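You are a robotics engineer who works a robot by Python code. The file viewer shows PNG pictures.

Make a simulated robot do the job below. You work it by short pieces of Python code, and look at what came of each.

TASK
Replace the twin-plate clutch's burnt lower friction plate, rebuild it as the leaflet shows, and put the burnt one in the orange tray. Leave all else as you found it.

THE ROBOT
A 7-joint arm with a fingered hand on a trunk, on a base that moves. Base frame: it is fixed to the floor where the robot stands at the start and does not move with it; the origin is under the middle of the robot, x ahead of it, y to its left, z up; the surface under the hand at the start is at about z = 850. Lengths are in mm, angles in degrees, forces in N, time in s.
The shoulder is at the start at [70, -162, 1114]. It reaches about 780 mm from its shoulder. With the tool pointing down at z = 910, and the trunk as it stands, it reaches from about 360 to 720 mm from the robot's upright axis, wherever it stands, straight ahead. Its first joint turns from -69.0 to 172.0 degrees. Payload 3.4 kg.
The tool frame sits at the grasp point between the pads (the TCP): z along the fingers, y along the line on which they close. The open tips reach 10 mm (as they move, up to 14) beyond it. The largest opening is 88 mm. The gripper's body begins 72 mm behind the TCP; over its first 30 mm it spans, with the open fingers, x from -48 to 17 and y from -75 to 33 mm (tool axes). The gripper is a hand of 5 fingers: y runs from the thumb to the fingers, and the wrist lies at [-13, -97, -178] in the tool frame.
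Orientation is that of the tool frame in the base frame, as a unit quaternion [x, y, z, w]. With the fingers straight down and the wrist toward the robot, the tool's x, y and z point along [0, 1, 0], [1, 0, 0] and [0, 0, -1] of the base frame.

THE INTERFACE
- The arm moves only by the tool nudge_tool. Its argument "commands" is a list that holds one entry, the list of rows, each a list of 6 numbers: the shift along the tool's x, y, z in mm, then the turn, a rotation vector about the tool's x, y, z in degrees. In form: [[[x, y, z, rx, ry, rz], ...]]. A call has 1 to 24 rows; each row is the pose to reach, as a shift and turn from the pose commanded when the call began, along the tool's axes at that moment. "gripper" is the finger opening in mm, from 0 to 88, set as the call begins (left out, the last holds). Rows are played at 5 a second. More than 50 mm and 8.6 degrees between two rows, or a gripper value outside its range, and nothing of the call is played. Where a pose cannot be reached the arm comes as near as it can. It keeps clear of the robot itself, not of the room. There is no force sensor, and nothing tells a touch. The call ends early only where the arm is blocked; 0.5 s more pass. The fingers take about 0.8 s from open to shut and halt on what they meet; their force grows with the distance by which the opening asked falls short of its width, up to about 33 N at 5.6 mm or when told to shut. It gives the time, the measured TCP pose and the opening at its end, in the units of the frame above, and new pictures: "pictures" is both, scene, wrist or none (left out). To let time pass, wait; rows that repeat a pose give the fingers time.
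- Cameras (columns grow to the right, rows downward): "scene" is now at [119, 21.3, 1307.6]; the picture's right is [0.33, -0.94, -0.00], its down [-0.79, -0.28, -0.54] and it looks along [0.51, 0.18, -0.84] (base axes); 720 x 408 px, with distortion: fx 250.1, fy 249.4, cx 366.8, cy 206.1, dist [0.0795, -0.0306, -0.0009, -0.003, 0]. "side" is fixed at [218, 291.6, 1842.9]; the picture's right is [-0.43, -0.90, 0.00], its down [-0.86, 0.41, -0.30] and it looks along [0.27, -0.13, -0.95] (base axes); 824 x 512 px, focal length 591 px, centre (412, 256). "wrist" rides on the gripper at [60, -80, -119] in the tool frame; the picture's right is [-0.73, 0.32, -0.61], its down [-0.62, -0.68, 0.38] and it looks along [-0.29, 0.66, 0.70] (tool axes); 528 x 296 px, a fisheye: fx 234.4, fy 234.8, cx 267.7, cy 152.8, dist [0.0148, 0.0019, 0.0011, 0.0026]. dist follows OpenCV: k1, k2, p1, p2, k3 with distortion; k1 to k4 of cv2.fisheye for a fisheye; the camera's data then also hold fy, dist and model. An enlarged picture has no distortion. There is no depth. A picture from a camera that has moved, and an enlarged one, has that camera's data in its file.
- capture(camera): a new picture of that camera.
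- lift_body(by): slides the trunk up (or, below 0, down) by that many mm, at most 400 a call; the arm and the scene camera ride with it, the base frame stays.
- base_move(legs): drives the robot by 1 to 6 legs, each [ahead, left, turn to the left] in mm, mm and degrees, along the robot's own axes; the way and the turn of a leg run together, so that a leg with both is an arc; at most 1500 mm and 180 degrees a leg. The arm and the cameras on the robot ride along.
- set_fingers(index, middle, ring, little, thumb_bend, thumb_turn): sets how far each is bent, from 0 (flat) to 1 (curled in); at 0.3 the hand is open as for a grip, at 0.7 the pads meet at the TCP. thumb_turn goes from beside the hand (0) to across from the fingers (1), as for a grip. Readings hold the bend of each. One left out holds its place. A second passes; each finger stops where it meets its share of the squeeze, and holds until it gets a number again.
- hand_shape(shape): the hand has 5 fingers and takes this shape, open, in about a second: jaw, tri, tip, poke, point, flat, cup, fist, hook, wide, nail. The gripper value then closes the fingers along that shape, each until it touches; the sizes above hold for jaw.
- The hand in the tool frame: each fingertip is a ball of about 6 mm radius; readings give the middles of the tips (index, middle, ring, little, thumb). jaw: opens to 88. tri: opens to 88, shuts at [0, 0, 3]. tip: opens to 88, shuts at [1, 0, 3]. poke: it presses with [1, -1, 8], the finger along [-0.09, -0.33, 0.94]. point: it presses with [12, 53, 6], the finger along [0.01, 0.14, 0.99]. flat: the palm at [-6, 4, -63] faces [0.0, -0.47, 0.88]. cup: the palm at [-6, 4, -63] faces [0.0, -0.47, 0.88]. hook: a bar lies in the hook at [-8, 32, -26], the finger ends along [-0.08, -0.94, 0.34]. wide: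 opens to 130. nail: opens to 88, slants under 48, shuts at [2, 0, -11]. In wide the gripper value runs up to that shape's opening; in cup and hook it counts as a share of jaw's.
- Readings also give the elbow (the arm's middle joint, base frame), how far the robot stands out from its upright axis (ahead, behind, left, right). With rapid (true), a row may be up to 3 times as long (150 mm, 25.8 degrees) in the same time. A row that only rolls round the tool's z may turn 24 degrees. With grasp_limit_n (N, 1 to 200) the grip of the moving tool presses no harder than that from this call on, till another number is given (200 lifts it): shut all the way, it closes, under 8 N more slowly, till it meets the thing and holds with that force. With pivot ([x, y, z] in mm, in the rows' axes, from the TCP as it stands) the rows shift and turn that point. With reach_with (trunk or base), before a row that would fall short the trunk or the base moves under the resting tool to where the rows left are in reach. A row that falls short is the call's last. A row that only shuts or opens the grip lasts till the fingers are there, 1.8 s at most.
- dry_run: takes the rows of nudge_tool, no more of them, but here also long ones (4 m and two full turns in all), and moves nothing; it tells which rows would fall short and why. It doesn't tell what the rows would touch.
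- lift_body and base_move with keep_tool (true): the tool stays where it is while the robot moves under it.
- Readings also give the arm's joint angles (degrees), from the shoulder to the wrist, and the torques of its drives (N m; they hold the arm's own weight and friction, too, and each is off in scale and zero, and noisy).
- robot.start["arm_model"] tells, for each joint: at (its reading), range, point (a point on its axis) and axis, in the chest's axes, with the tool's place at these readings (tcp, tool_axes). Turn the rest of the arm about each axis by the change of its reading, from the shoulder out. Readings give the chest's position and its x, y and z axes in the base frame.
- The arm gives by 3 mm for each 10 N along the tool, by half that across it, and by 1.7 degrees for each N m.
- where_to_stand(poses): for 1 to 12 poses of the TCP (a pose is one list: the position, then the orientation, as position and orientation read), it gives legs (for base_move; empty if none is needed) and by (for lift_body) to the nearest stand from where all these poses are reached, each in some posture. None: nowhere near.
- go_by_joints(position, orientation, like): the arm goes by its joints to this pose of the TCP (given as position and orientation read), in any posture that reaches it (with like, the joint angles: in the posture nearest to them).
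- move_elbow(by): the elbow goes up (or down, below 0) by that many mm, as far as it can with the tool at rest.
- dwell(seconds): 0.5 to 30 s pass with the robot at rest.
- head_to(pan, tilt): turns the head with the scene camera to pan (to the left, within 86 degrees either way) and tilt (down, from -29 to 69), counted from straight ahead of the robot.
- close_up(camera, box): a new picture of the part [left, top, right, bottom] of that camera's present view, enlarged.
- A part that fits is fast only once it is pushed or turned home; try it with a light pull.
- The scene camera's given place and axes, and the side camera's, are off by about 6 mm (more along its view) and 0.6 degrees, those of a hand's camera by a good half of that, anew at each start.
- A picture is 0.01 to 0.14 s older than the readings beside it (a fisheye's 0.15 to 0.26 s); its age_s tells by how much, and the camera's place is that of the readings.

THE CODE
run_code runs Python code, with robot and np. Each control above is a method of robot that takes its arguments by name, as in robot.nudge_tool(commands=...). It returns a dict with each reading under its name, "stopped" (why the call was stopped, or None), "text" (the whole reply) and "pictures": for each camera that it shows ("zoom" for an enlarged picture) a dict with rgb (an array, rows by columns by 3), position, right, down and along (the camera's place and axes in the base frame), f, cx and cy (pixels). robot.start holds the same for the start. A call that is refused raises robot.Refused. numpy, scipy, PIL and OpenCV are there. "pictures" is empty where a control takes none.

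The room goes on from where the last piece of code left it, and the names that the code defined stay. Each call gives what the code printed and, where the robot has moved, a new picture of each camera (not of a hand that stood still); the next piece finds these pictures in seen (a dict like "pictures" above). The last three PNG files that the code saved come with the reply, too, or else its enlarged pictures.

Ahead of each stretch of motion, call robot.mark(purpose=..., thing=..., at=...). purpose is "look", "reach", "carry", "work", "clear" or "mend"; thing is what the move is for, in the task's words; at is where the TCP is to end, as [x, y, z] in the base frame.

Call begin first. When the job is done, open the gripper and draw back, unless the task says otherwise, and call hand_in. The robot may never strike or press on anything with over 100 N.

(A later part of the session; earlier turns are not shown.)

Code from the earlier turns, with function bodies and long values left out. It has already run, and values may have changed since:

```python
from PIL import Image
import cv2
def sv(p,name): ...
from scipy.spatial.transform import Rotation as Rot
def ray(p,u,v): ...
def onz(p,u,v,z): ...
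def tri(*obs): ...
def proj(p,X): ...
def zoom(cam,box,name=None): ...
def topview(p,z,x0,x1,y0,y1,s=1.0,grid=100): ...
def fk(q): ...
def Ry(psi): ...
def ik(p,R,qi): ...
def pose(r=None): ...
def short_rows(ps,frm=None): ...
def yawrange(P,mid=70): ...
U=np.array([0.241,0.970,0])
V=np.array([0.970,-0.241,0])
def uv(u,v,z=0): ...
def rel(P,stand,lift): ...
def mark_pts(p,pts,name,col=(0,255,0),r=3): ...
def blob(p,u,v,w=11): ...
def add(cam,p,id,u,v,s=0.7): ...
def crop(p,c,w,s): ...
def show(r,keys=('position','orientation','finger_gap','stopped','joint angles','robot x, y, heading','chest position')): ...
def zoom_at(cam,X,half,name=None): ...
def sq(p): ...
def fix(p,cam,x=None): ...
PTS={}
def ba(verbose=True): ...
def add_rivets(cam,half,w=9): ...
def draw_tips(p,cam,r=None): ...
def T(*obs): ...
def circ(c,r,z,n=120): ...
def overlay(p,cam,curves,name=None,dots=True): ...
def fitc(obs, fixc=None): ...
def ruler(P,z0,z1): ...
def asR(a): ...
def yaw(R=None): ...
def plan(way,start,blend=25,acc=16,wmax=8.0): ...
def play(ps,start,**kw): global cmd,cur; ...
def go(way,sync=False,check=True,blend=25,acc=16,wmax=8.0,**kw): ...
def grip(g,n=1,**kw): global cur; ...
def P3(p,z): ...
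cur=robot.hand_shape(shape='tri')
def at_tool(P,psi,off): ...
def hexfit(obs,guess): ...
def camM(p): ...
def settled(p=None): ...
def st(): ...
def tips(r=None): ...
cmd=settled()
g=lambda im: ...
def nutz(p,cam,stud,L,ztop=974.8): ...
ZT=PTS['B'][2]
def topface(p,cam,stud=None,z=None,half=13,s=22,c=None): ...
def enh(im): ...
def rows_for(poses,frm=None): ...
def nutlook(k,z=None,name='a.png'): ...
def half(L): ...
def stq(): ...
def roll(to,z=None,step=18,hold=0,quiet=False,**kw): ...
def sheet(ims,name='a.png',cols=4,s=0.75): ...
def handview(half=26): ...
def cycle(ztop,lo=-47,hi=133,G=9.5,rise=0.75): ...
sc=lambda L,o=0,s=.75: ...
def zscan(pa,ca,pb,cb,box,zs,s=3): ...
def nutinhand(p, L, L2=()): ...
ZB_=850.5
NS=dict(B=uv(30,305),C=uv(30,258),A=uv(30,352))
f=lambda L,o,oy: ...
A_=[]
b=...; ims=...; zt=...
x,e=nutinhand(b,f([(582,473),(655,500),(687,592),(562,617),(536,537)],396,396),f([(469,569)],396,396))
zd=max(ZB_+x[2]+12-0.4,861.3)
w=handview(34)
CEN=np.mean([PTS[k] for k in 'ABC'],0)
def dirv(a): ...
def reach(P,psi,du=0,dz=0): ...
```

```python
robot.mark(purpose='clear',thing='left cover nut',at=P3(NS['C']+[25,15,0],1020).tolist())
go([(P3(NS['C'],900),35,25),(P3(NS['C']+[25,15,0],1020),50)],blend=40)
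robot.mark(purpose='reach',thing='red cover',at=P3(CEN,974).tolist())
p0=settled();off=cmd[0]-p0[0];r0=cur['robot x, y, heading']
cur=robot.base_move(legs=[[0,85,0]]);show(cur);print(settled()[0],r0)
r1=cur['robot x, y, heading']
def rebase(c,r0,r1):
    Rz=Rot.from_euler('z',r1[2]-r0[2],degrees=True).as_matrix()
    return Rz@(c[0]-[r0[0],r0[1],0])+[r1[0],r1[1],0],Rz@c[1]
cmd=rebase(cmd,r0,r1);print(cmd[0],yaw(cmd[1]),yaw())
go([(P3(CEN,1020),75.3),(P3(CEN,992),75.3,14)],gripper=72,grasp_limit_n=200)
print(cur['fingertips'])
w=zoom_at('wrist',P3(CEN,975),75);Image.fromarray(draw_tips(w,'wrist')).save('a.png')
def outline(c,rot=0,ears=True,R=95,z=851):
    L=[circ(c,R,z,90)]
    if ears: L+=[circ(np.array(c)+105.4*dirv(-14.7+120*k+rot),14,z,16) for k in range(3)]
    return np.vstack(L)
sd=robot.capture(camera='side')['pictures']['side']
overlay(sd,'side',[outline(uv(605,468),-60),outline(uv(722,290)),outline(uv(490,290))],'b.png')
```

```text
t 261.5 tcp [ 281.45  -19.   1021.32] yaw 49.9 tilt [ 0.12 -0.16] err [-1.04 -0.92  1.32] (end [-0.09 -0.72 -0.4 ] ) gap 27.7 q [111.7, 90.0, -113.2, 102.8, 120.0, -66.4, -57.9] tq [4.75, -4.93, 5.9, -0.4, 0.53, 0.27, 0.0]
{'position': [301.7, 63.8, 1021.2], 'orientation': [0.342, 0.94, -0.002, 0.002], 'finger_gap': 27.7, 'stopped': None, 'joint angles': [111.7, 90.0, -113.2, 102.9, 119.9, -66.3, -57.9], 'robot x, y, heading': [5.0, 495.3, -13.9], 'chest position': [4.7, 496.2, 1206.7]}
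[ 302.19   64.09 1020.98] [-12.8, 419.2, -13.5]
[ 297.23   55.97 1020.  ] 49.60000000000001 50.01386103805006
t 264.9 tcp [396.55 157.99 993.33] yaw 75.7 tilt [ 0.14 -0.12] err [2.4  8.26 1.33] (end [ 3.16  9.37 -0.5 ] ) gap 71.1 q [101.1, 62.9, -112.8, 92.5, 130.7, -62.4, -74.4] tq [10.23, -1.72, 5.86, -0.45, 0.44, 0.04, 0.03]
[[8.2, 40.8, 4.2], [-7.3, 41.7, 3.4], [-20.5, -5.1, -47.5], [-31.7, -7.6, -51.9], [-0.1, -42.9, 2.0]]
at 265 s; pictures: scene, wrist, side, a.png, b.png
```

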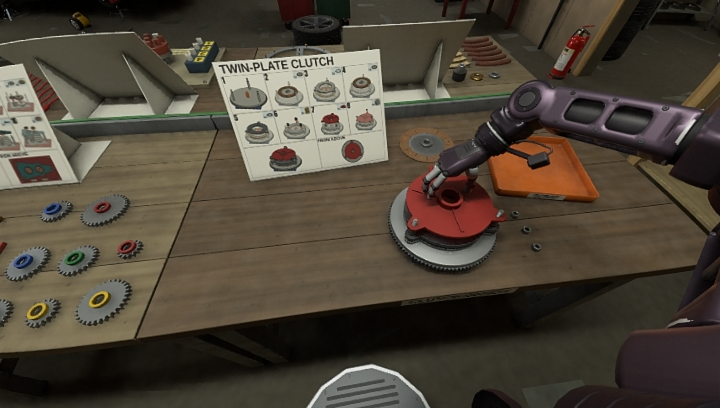

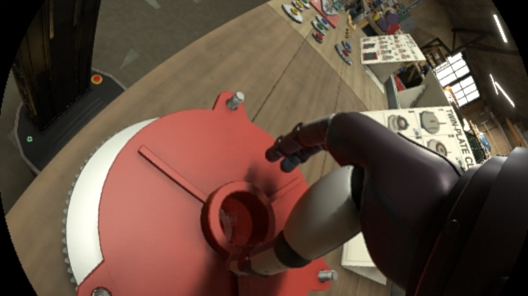

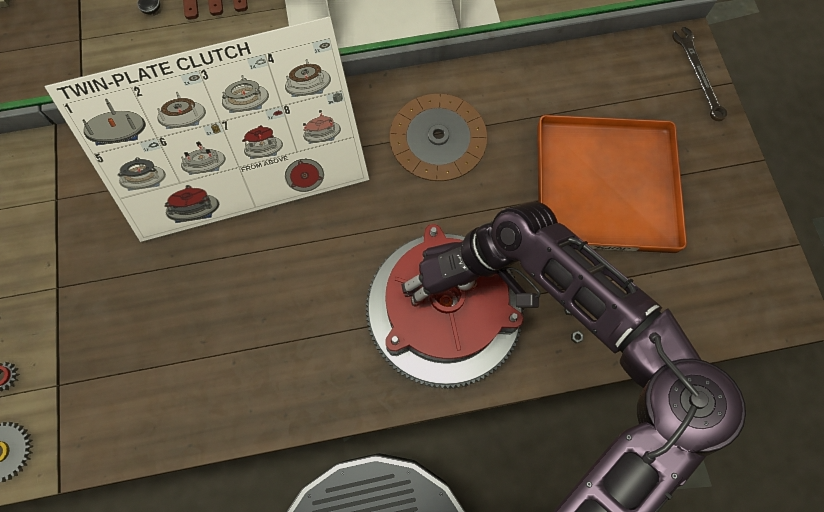

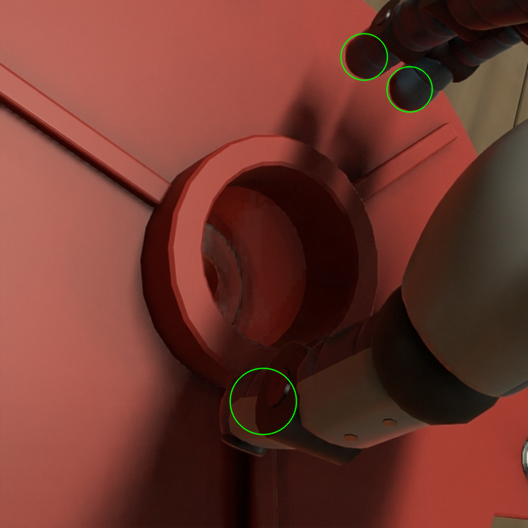

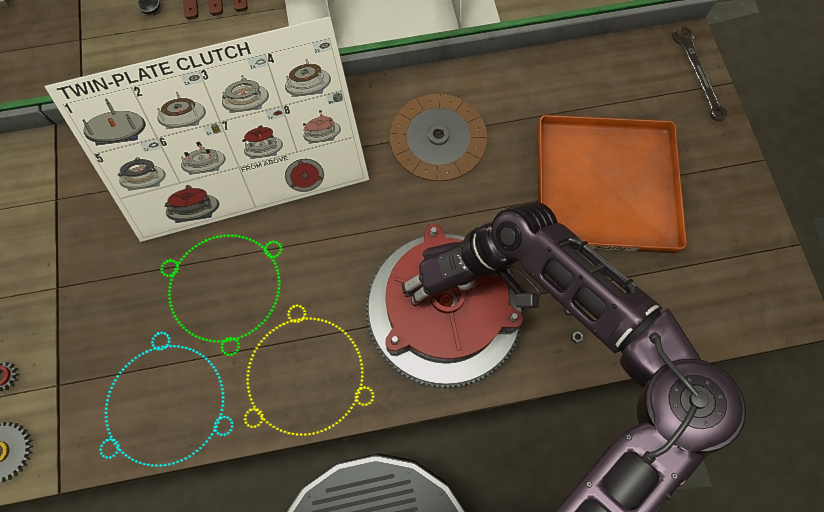

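```python
print(cur['robot x, y, heading'],cur['chest position'])
ims=[];Z={}
for cam,k,h in(('wrist','A',20),('wrist','C',20),('scene','A',10),('scene','B',10),('scene','C',10)):
    p=zoom_at(cam,PTS[k],h);Z[cam,k]=p;im=overlay(p,cam,[circ(PTS[k],3.9,ZT,24)]);H,W=im.shape[:2];o=(W-H)//2
    ims.append(cv2.resize(im[:,o:o+H],(411,411)))
sheet(ims,cols=3,s=1)
```

```text
[5.0, 495.3, -13.9] [4.5, 494.1, 1206.3]
at 265 s; pictures: a.png
```

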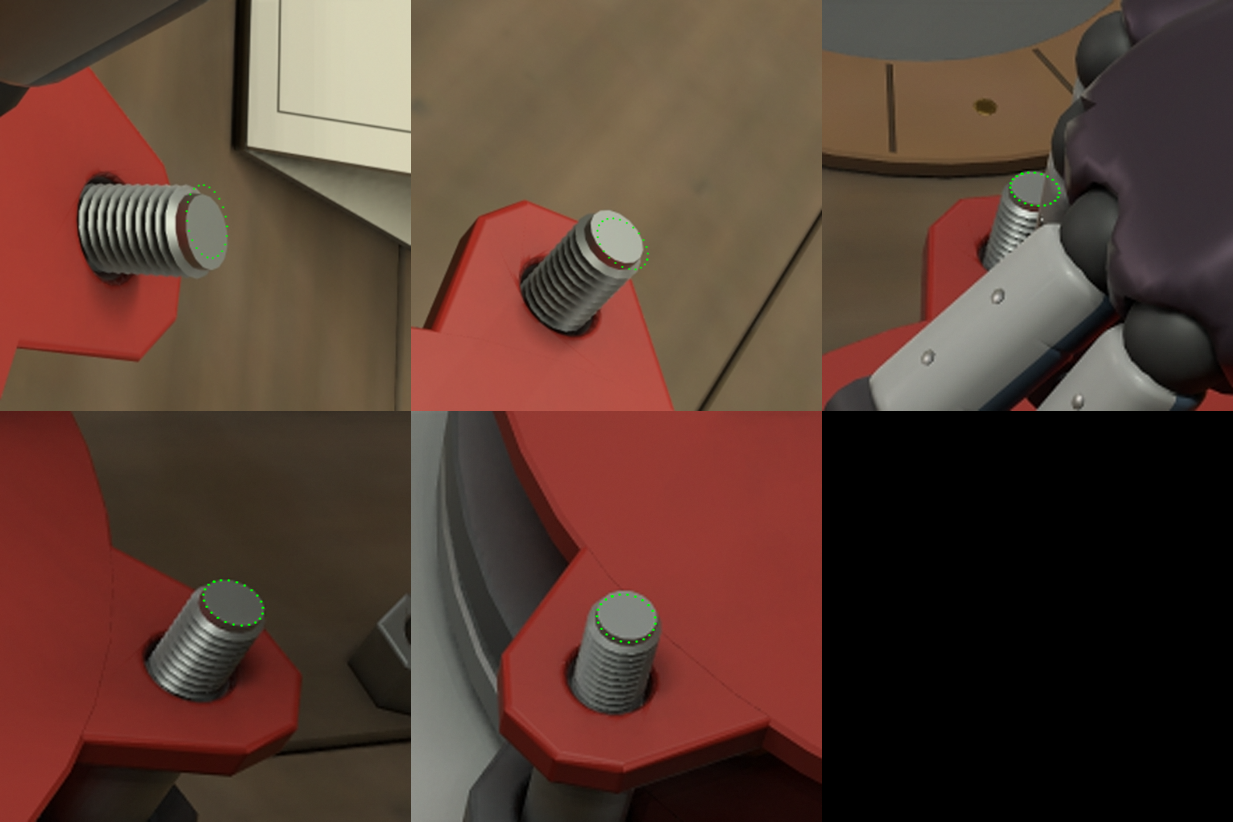

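```python
def resync(k=0.5,rot=False):
    global cmd
    p,R=settled();e=(0.6*p+0.4*pose()[0])-cmd[0]
    Rn=Ry(yaw(cmd[1])+k*(yaw(R)-yaw(cmd[1]))) if rot else cmd[1]
    cmd=(cmd[0]+k*e,Rn)
resync(1.0,True)
GC=at_tool(P3(CEN,974),75.3,[0,-0.8,0])
go([(P3(GC,985),75.3,10),(GC,75.3,7)])
grip(0,1,grasp_limit_n=200)
w=zoom_at('wrist',P3(CEN,970),75);Image.fromarray(draw_tips(w,'wrist')).save('a.png');c=zoom_at('scene',P3(CEN,970),25,'b.png')
```

```text
t 265.8 tcp [395.11 149.79 974.44] yaw 75.5 tilt [ 0.12 -0.09] err [ 0.77 -0.72  0.44] (end [-0.45 -1.61 -1.1 ] ) gap 71.1 q [98.3, 63.3, -112.6, 90.9, 130.6, -61.6, -77.3] tq [10.18, -1.88, 5.71, -0.6, 0.44, 0.12, 0.0]
t 267.3 tcp [395.2  149.32 974.66] yaw 75.5 tilt [ 0.17 -0.13] err [ 0.85 -1.19  0.66] (end [-0.35 -2.01 -1.  ] ) gap 45.6 q [98.3, 63.3, -112.6, 90.9, 130.6, -61.7, -77.3] tq [10.26, -2.28, 5.83, -0.42, 0.57, 0.1, 0.0]
tips [[6.6, 29.2, 2.1], [-8.6, 29.0, 2.7], [-21.0, -5.5, -49.1], [-30.3, -6.3, -54.5], [-1.0, -29.7, 3.2]]
at 267 s; pictures: scene, wrist, side, a.png, b.png
```

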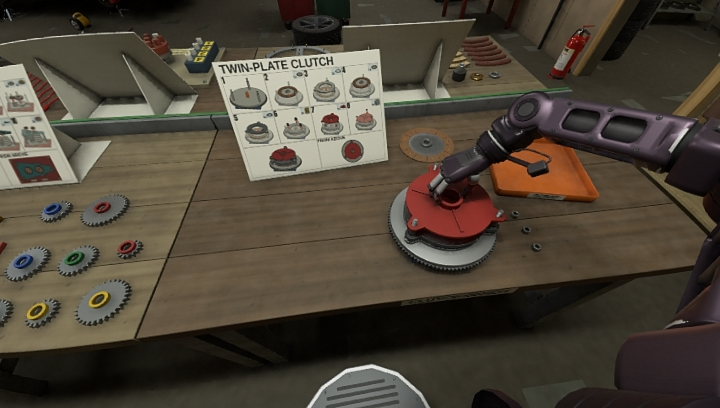

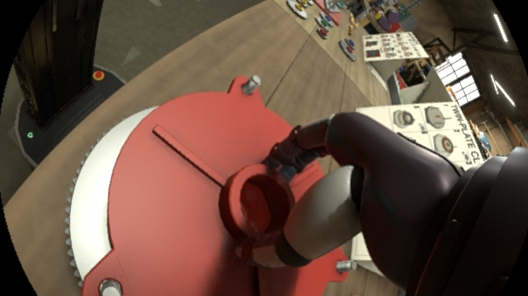

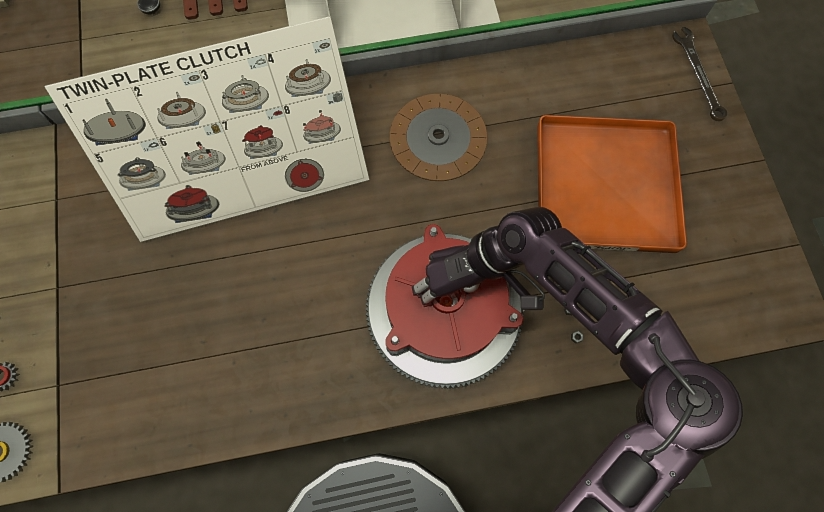

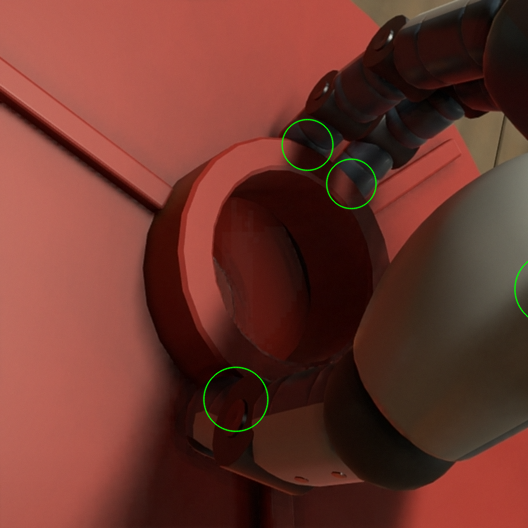

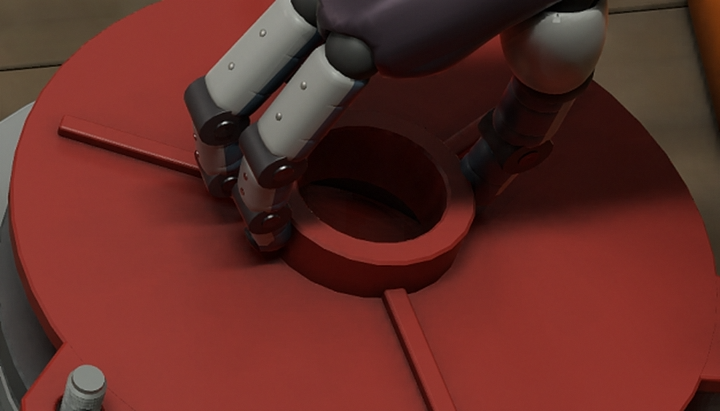

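```python
robot.mark(purpose='carry',thing='red cover',at=P3(uv(605,468),869).tolist())
WC0=robot.capture(camera='wrist')['pictures']['wrist'];cov_grip=settled()
go([(cmd[0]+[0,0,34],cmd[1],5)]);print(cur['fingertips'])
c=zoom_at('scene',P3(CEN,975),62,'b.png');s_=zoom('side',[350,210,540,400],'a.png')
```

```text
t 270.0 tcp [ 394.84  151.72 1008.39] yaw 75.5 tilt [ 0.06 -0.24] err [0.49 1.21 0.39] (end [ 0.05 -1.21 -1.  ] ) gap 36.6 q [101.9, 64.0, -111.0, 92.2, 130.4, -65.2, -73.7] tq [12.61, -2.01, 7.74, -0.63, 0.95, 0.2, 0.1]
[[6.6, 29.2, 2.1], [-7.0, 28.3, 2.9], [-21.9, -3.8, -55.3], [-31.1, -4.4, -58.9], [1.2, -29.0, 3.1]]
at 270 s; pictures: scene, wrist, side, b.png, a.png
```

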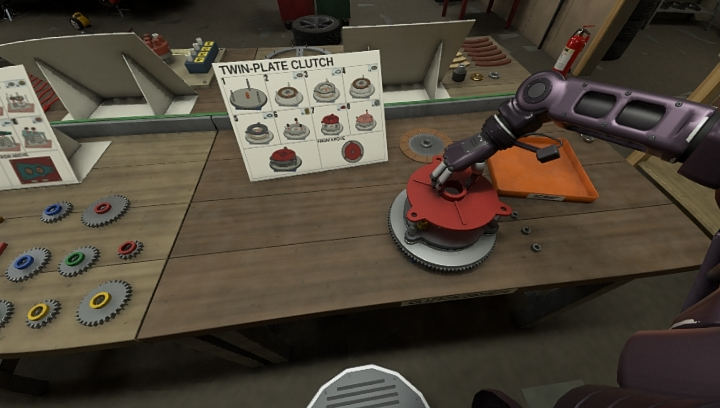

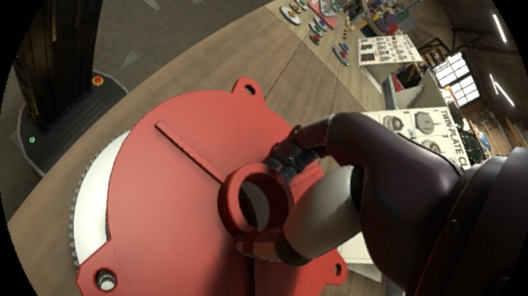

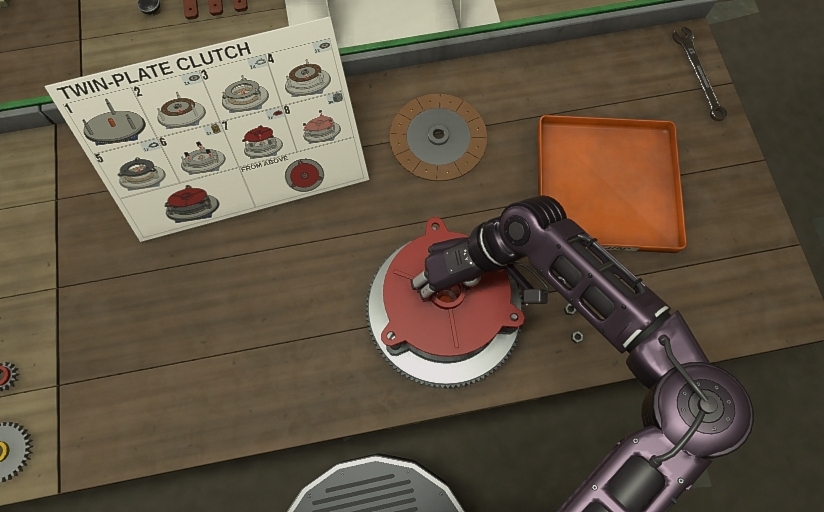

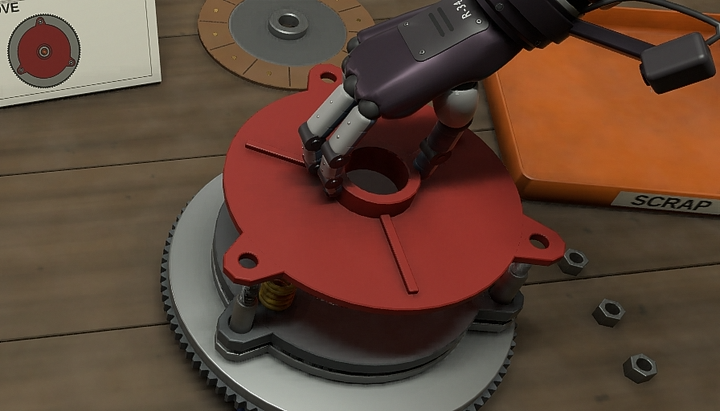

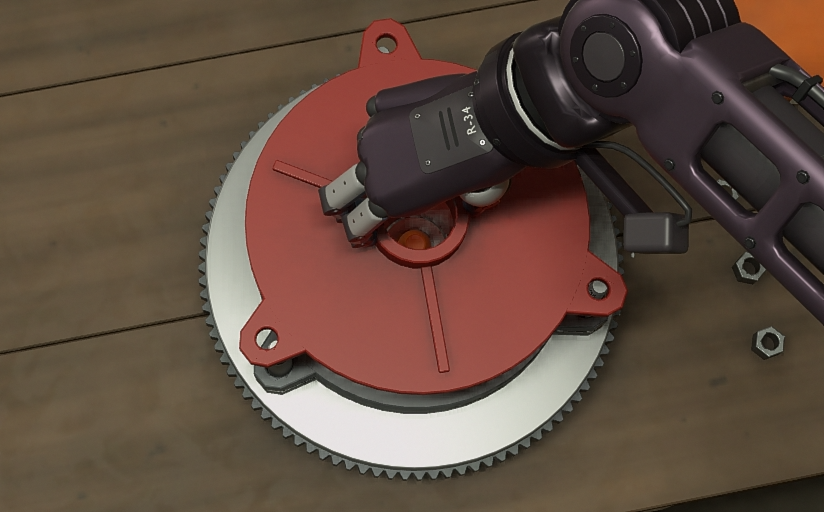

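```python
H=[T(('side',s_,386,43),('scene',c,327,76)),T(('side',s_,598,288),('scene',c,539,241)),T(('side',s_,267,338),('scene',c,248,260))]
for h,k in zip(H,'ABC'): print(k,h,h[0]-PTS[k])
```

```text
A (array([494.58, 122.26, 995.67]), [0.43, 0.43]) [-1.27 -0.73 18.95]
B (array([317.31,  80.86, 993.89]), [0.21, 0.21]) [-2.86  5.78 17.19]
C (array([370.3 , 254.79, 996.29]), [0.11, 0.11]) [ 3.89  3.66 19.56]
at 270 s; pictures: none, as the robot has not moved
```

```python
SC=uv(605,466)
go([(P3(CEN+[5,40,0],1022),70,30),(P3(SC+[-25,-40,0],1005),25,38),(P3(SC,940),17.6,35),(P3(SC,885),17.6,25),(P3(SC,869),17.6,5)],blend=45,acc=10)
print(cur['fingertips'])
c=zoom_at('scene',P3(SC,860),55,'b.png');s_=zoom_at('side',P3(SC,860),85,'a.png')
```

```text
t 274.1 tcp [597.2  473.76 870.07] yaw 17.7 tilt [0.15 0.08] err [-0.62 -0.78  1.07] (end [-0.12 -3.24  1.8 ] ) gap 36.4 q [84.6, 1.0, -117.6, 65.4, 62.2, -35.2, 56.4] tq [12.08, -2.47, 4.43, -0.09, 0.25, 0.29, -0.01]
[[6.6, 29.2, 2.1], [-7.0, 28.3, 2.9], [-21.9, -3.8, -55.3], [-31.1, -4.4, -58.9], [-1.5, -29.2, 2.9]]
at 274 s; pictures: scene, wrist, side, b.png, a.png
```

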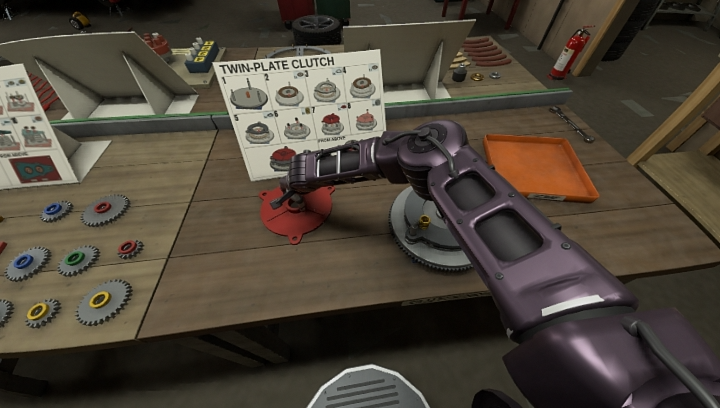

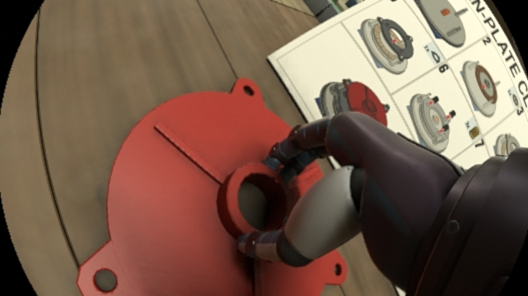

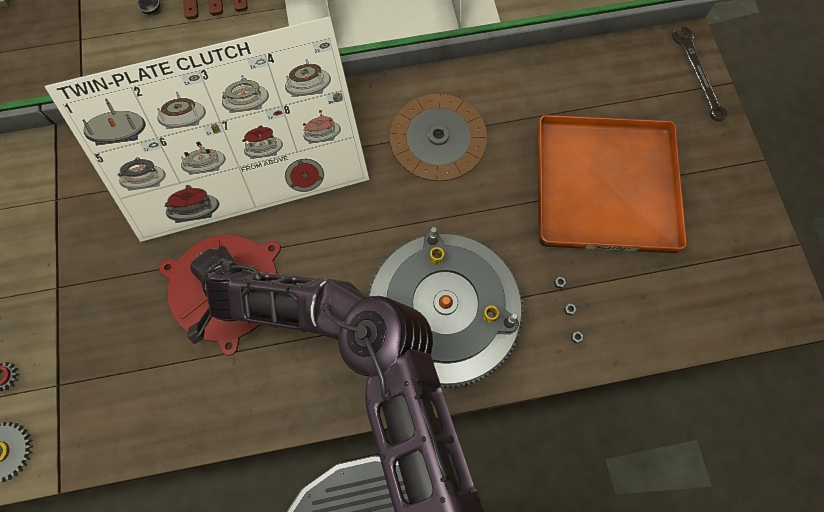

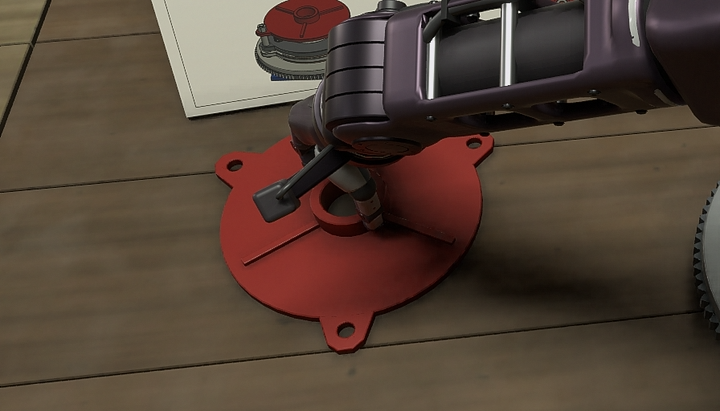

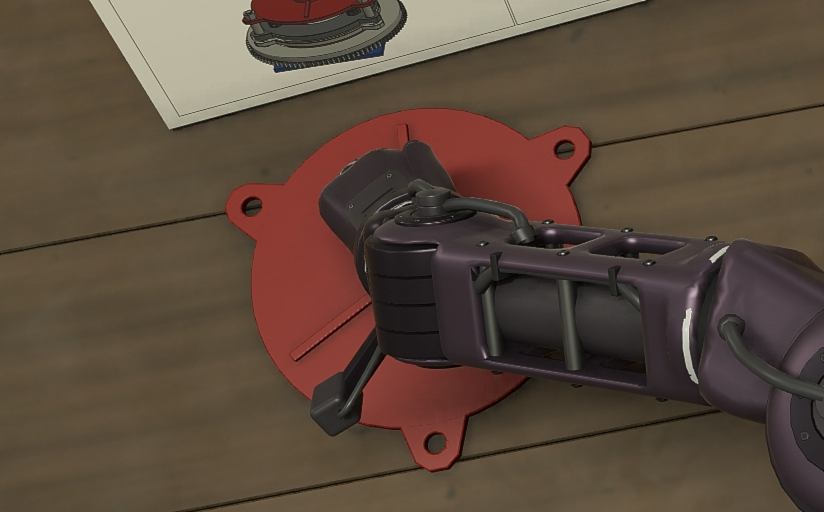

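```python
print(cur['elbow'],cur['chest position'])
for a_,b_ in (((565,149),(476,143)),((435,442),(346,331)),((252,206),(235,165))): print(T(('side',s_,*a_),('scene',c,*b_)))
S4=zoom('side',[410,225,530,345],'a.png');C4=zoom_at('scene',P3(PTS['C'],940),25,'b.png')
```

```text
[336.5, 267.7, 1164.0] [5.0, 497.1, 1207.4]
(array([624.92, 372.31, 859.71]), [0.49, 0.49])
(array([497.21, 501.33, 857.15]), [0.01, 0.01])
(array([670.65, 548.62, 861.19]), [0.25, 0.25])
at 274 s; pictures: a.png, b.png
```

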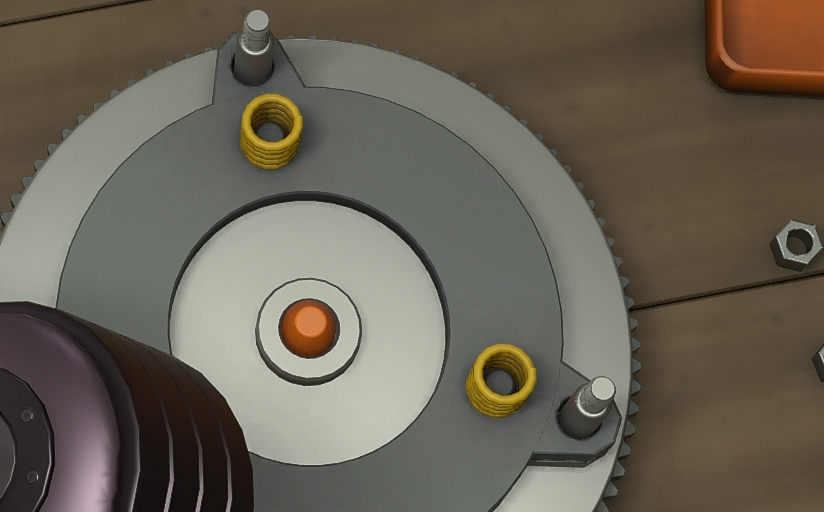

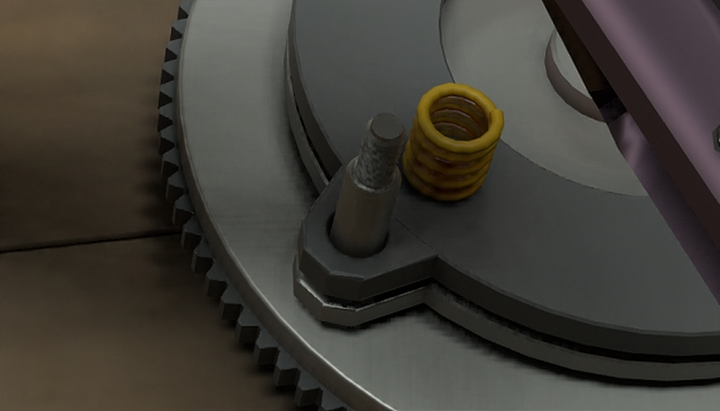

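```python
go([(cmd[0]+[0,0,-2.5],cmd[1],2)])
robot.mark(purpose='clear',thing='red cover',at=P3(SC,930).tolist())
grip(72,1)
print(T(('side',S4,596,390),('scene',C4,386,126)) if 0 else '')
# spring tops from the side view: assume radial positions, solve height from spring C in the scene view
for z in (948,952,956):
    print(z,[ (lambda P:(round(np.linalg.norm((P-CEN)[:2]),1),round(np.degrees(np.arctan2(*(P-CEN)[1::-1])),1)))(P) for P in (onz(fix(S4,'side'),272,122,z),onz(fix(S4,'side'),504,371,z),onz(fix(C4,'scene'),460,117,z))])
```

```text
t 274.7 tcp [597.65 473.87 869.63] yaw 17.6 tilt [0.19 0.08] err [-0.17 -0.68  3.13] (end [ 0.27 -3.14  3.8 ] ) gap 36.4 q [84.3, 0.7, -117.5, 64.6, 62.7, -35.0, 55.8] tq [9.99, -2.3, 3.3, 0.46, 0.24, 0.28, -0.04]
t 276.5 tcp [599.25 473.97 865.99] yaw 17.7 tilt [0.36 0.12] err [ 1.42 -0.58 -0.51] (end [ 0.47 -0.84 -0.1 ] ) gap 74.7 q [83.8, 0.5, -117.6, 64.3, 61.9, -34.7, 56.2] tq [12.39, -0.31, 3.25, -0.29, 0.15, -0.15, 0.02]
tips [[7.2, 42.3, 4.1], [-7.2, 47.1, 3.9], [-21.5, -6.2, -46.5], [-31.0, -6.6, -52.5], [0.0, -42.3, 2.9]]

948 [(np.float64(74.5), np.float64(-14.8)), (np.float64(72.2), np.float64(-133.3)), (np.float64(69.8), np.float64(103.6))]
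952 [(np.float64(73.3), np.float64(-14.5)), (np.float64(72.0), np.float64(-134.1)), (np.float64(72.4), np.float64(104.9))]
956 [(np.float64(72.0), np.float64(-14.2)), (np.float64(71.8), np.float64(-134.9)), (np.float64(75.0), np.float64(106.1))]
at 276 s; pictures: scene, wrist, side
```

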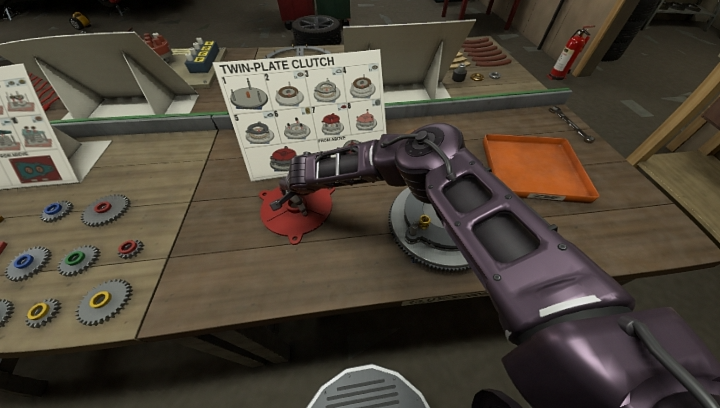

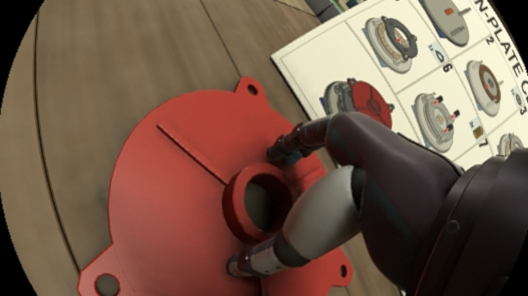

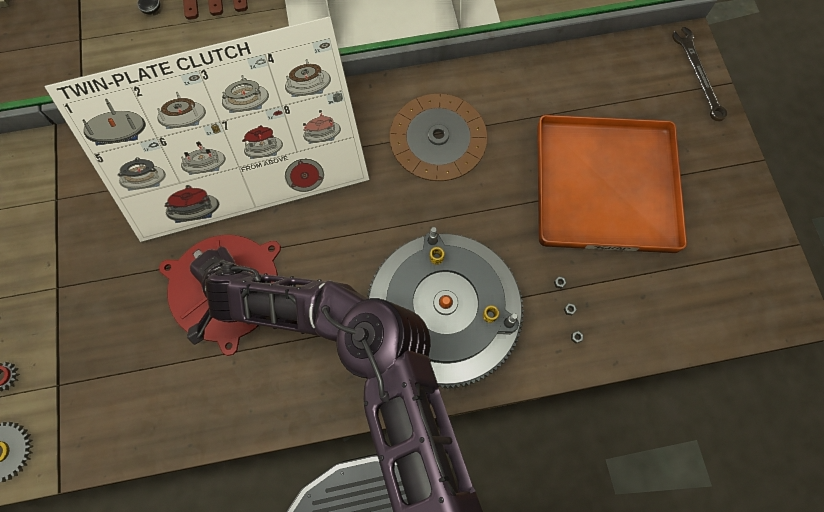

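```python
ANG=dict(A=-14.7,C=105.3,B=225.3)
SP={k:P3(CEN+72.3*dirv(a),955) for k,a in ANG.items()}
robot.mark(purpose='clear',thing='red cover',at=P3(SC,930).tolist())
go([(P3(SC,905),17.6,25)],acc=20)
robot.mark(purpose='reach',thing='left spring',at=P3(SP['C'],948).tolist())
go([(P3(SC+[-60,-60,0],1005),16),(P3(SP['C'],1010),15.3),(P3(SP['C'],972),15.3,14)],blend=45,gripper=37)
w=zoom_at('wrist',P3(SP['C'],955),45);im=draw_tips(w,'wrist');w_=dict(w);w_['rgb']=im
overlay(w_,'wrist',[circ(SP['C'],11,953,30)],'a.png');c=zoom_at('scene',P3(SP['C'],965),25);overlay(c,'scene',[circ(SP['C'],11,953,30)],'b.png')
```

```text
t 277.8 tcp [598.18 475.48 904.93] yaw 17.8 tilt [0.05 0.03] err [ 0.35  0.94 -0.07] (end [ 0.47  0.56 -1.9 ] ) gap 70.8 q [88.8, 1.8, -116.7, 69.0, 65.3, -37.6, 56.0] tq [13.57, -1.08, 5.16, -1.27, -0.08, 0.3, -0.03]
t 281.1 tcp [374.11 217.03 970.93] yaw 15.3 tilt [ 0.03 -0.16] err [-0.96 -2.44 -1.07] (end [-1.47 -2.77 -2.6 ] ) gap 33.3 q [105.7, 69.6, -122.2, 130.9, 55.2, -44.3, 46.6] tq [7.91, -2.38, 5.39, 0.05, -0.13, 0.27, -0.01]
at 281 s; pictures: scene, wrist, side, a.png, b.png
```

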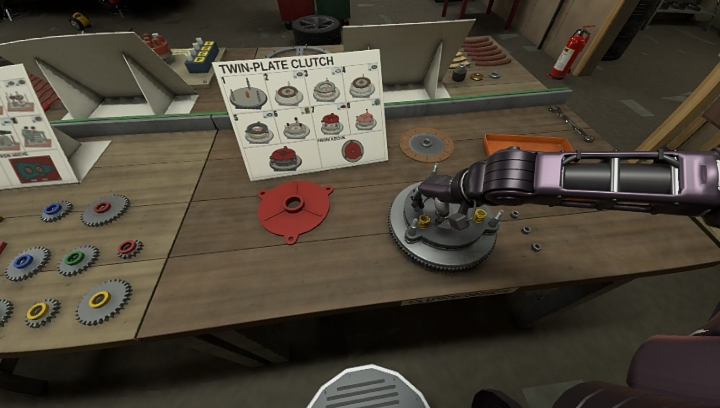

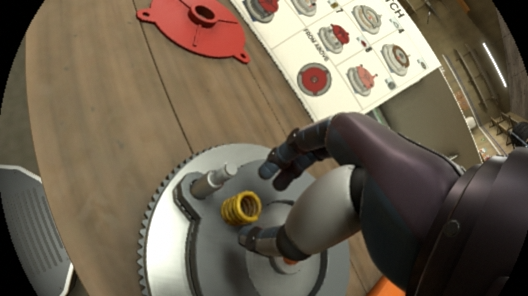

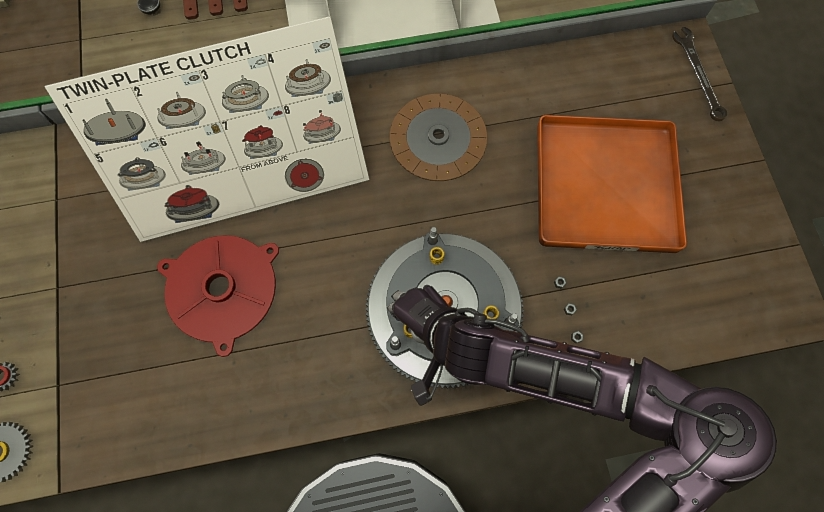

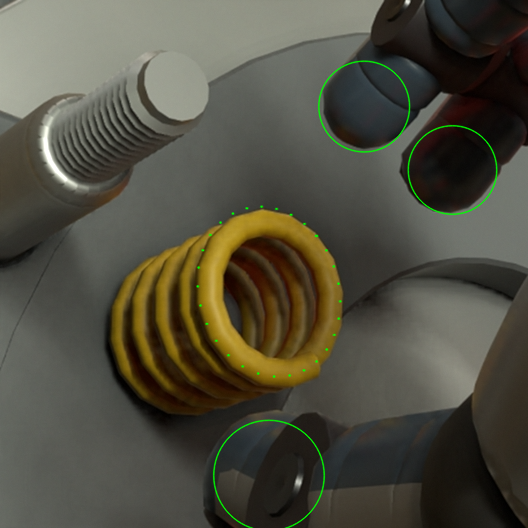

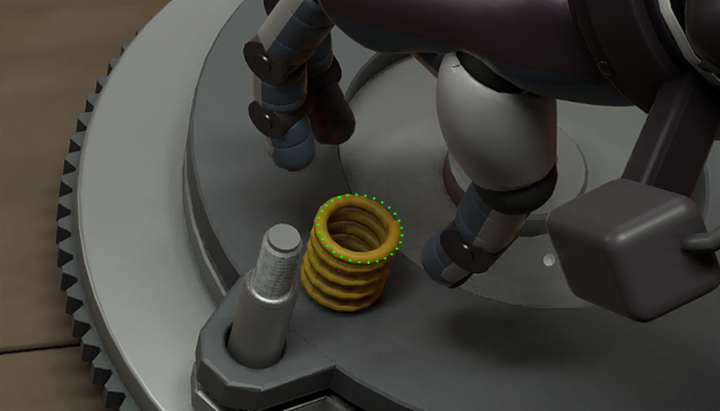

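```python
resync(0.6)
go([(P3(SP['C'],948),15.3,8)])
grip(16,1,grasp_limit_n=5)
SS=dict(C=uv(440,478),B=uv(392,497),A=uv(345,518))
robot.mark(purpose='carry',thing='left spring',at=P3(SS['C'],876).tolist())
go([(cmd[0]+[0,0,22],cmd[1],7)]);print(cur['fingertips'])
w=handview(45);Image.fromarray(draw_tips(w,'wrist')).save('a.png');c=zoom_at('scene',P3(SP['C'],945),25,'b.png')
```

```text
t 282.8 tcp [377.19 217.78 947.11] yaw 15.3 tilt [ 0.08 -0.17] err [ 2.12 -1.69 -0.89] (end [ 2.03 -0.77 -0.4 ] ) gap 33.3 q [101.1, 68.2, -122.2, 129.3, 49.6, -42.3, 49.7] tq [7.43, -2.42, 5.14, -0.18, -0.02, 0.39, -0.04]
t 284.2 tcp [376.82 217.45 946.87] yaw 15.3 tilt [ 0.05 -0.17] err [ 1.76 -2.02 -1.13] (end [ 1.73 -1.07 -0.5 ] ) gap 20.7 q [101.1, 68.2, -122.2, 129.2, 49.6, -42.3, 49.7] tq [7.94, -2.64, 5.87, 0.11, -0.24, 0.53, 0.0]
tips [[7.9, 16.7, 3.0], [-8.0, 12.5, 1.6], [-20.9, -6.2, -51.0], [-29.6, -7.5, -55.6], [-0.2, -13.8, 1.7]]
t 285.4 tcp [378.56 218.66 969.72] yaw 15.2 tilt [ 0.08 -0.19] err [ 3.49 -0.81 -0.28] (end [ 2.73 -1.87  0.  ] ) gap 19.0 q [104.6, 69.0, -121.0, 130.3, 55.2, -44.5, 46.7] tq [8.22, -2.14, 5.39, 0.42, -0.09, 0.26, -0.08]
[[7.4, 16.3, 2.9], [-8.0, 12.5, 1.6], [-20.9, -6.8, -53.5], [-30.7, -6.1, -56.9], [-0.2, -13.8, 1.7]]
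at 285 s; pictures: scene, wrist, side, a.png, b.png
```

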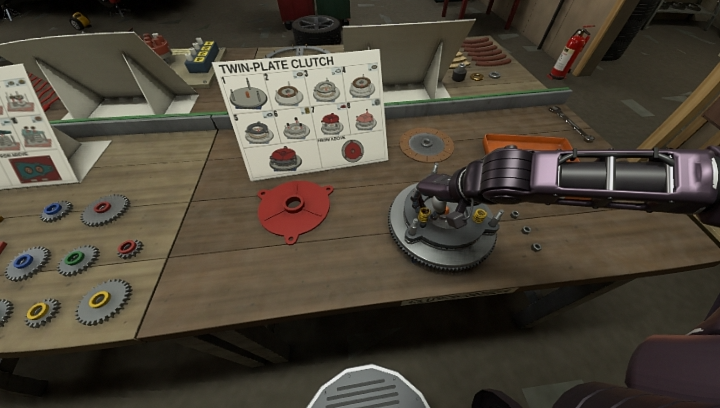

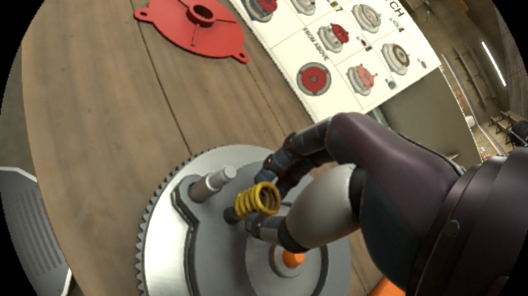

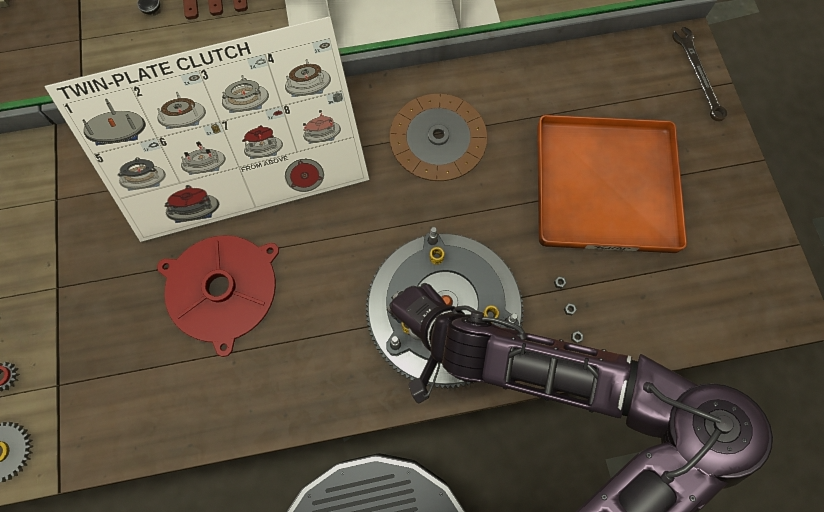

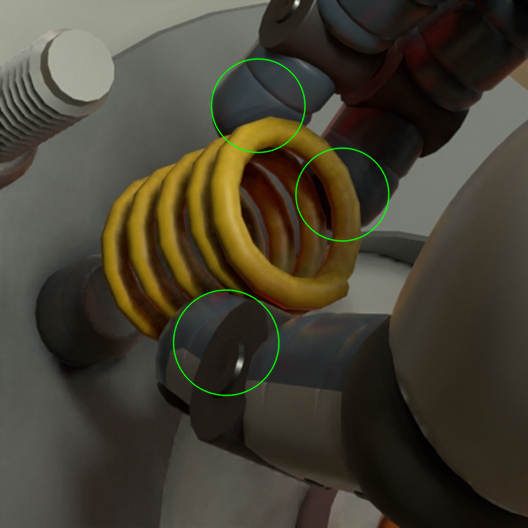

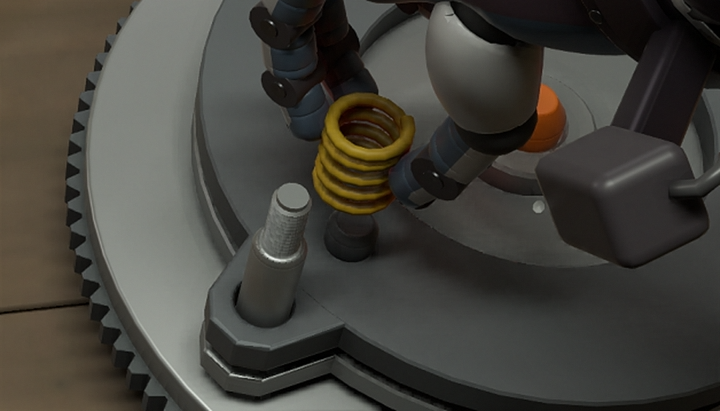

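```python
top=T(('wrist',w,288,213),('scene',c,370,127))[0];print(top,settled()[0])
print('stud',T(('wrist',w,80,65),('scene',c,293,196)))
def cyl(cb,ct,r,n=30): return [circ(cb,r,cb[2],n),circ(ct,r,ct[2],n)]
PEG=P3(SP['C'],924)
overlay(w,'wrist',cyl(top-[0,0,29],top,11)+cyl(PEG,PEG+[0,0,10],6.5),'a.png');overlay(c,'scene',cyl(top-[0,0,29],top,11)+cyl(PEG,PEG+[0,0,10],6.5)+[circ(CEN,92,924,200),circ(CEN,51,924,120)],'b.png')
```

```text
[380.85 219.77 972.24] [378.56 218.66 969.72]
stud (array([367.37, 250.5 , 976.75]), [0.6, 0.6])
at 285 s; pictures: a.png, b.png
```

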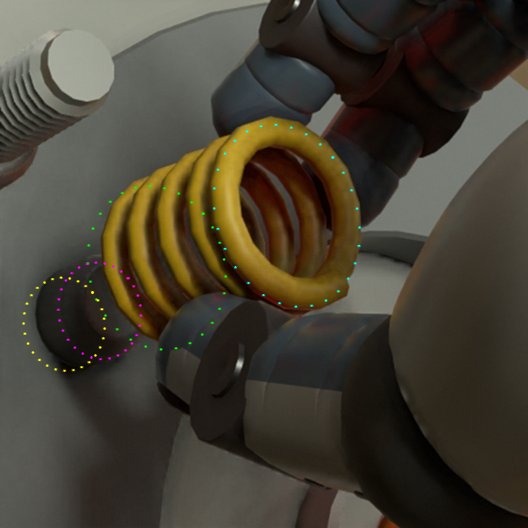

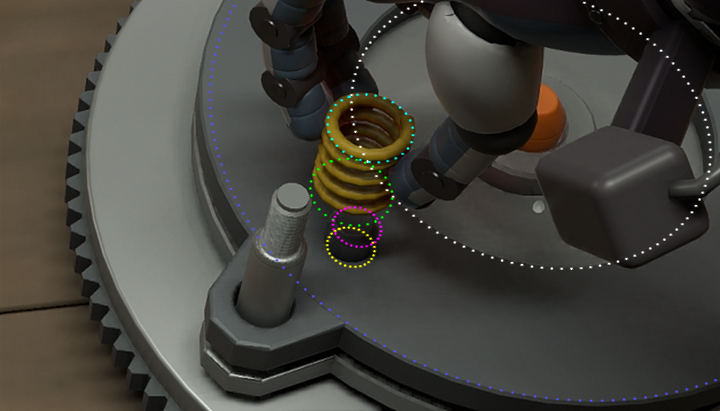

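```python
resync(0.3)
ZS=871.7
go([(P3(SP['C']+[25,0,0],990),15),(P3(SS['C']+[-20,-10,0],965),5),(P3(SS['C'],890),0,35),(P3(SS['C'],ZS),0,6)],blend=40)
c=zoom_at('scene',P3(SS['C'],865),18,'b.png')
robot.mark(purpose='clear',thing='left spring',at=P3(SS['C'],910).tolist())
grip(38,1)
robot.mark(purpose='reach',thing='far spring',at=P3(SP['A'],947).tolist())
go([(P3(SS['C'],910),0,25),(P3(SS['C']+[-20,-30,0],1015),-30),(P3(SP['A'],1015),-80),(P3(SP['A'],972),-85,14)],blend=40)
w=zoom_at('wrist',P3(SP['A'],955),45);w_=dict(w);w_['rgb']=draw_tips(w,'wrist');overlay(w_,'wrist',[circ(SP['A'],11,951,30)],'a.png')
```

```text
t 288.1 tcp [571.19 313.   870.78] yaw 0.2 tilt [ 0.09 -0.26] err [ 1.49  1.4  -0.92] (end [1.  1.6 0.4] ) gap 17.6 q [84.6, 24.3, -114.0, 82.7, 48.4, -43.3, 70.5] tq [13.33, -0.41, 5.52, -0.05, -0.2, 0.13, 0.04]
t 289.7 tcp [570.91 312.76 870.45] yaw 0.1 tilt [ 0.06 -0.28] err [ 1.21  1.16 -1.25] (end [0.8 1.3 0.1] ) gap 38.5 q [84.6, 24.3, -114.0, 82.7, 48.4, -43.3, 70.5] tq [13.89, -0.44, 5.16, -0.74, -0.19, 0.18, -0.01]
tips [[6.5, 25.6, 2.4], [-7.8, 25.7, 2.8], [-20.8, -6.1, -47.2], [-29.9, -7.0, -51.1], [0.1, -25.2, 3.4]]
t 293.4 tcp [465.27 131.24 970.54] yaw -85.1 tilt [ 0.07 -0.16] err [ 1.19 -0.14 -1.46] (end [ 0.92  0.91 -0.9 ] ) gap 38.2 q [112.6, 31.7, -137.6, 96.6, 77.2, -78.4, 135.2] tq [13.18, -1.74, 4.38, -1.69, -0.28, -0.36, -0.06]
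at 293 s; pictures: scene, wrist, side, b.png, a.png
```

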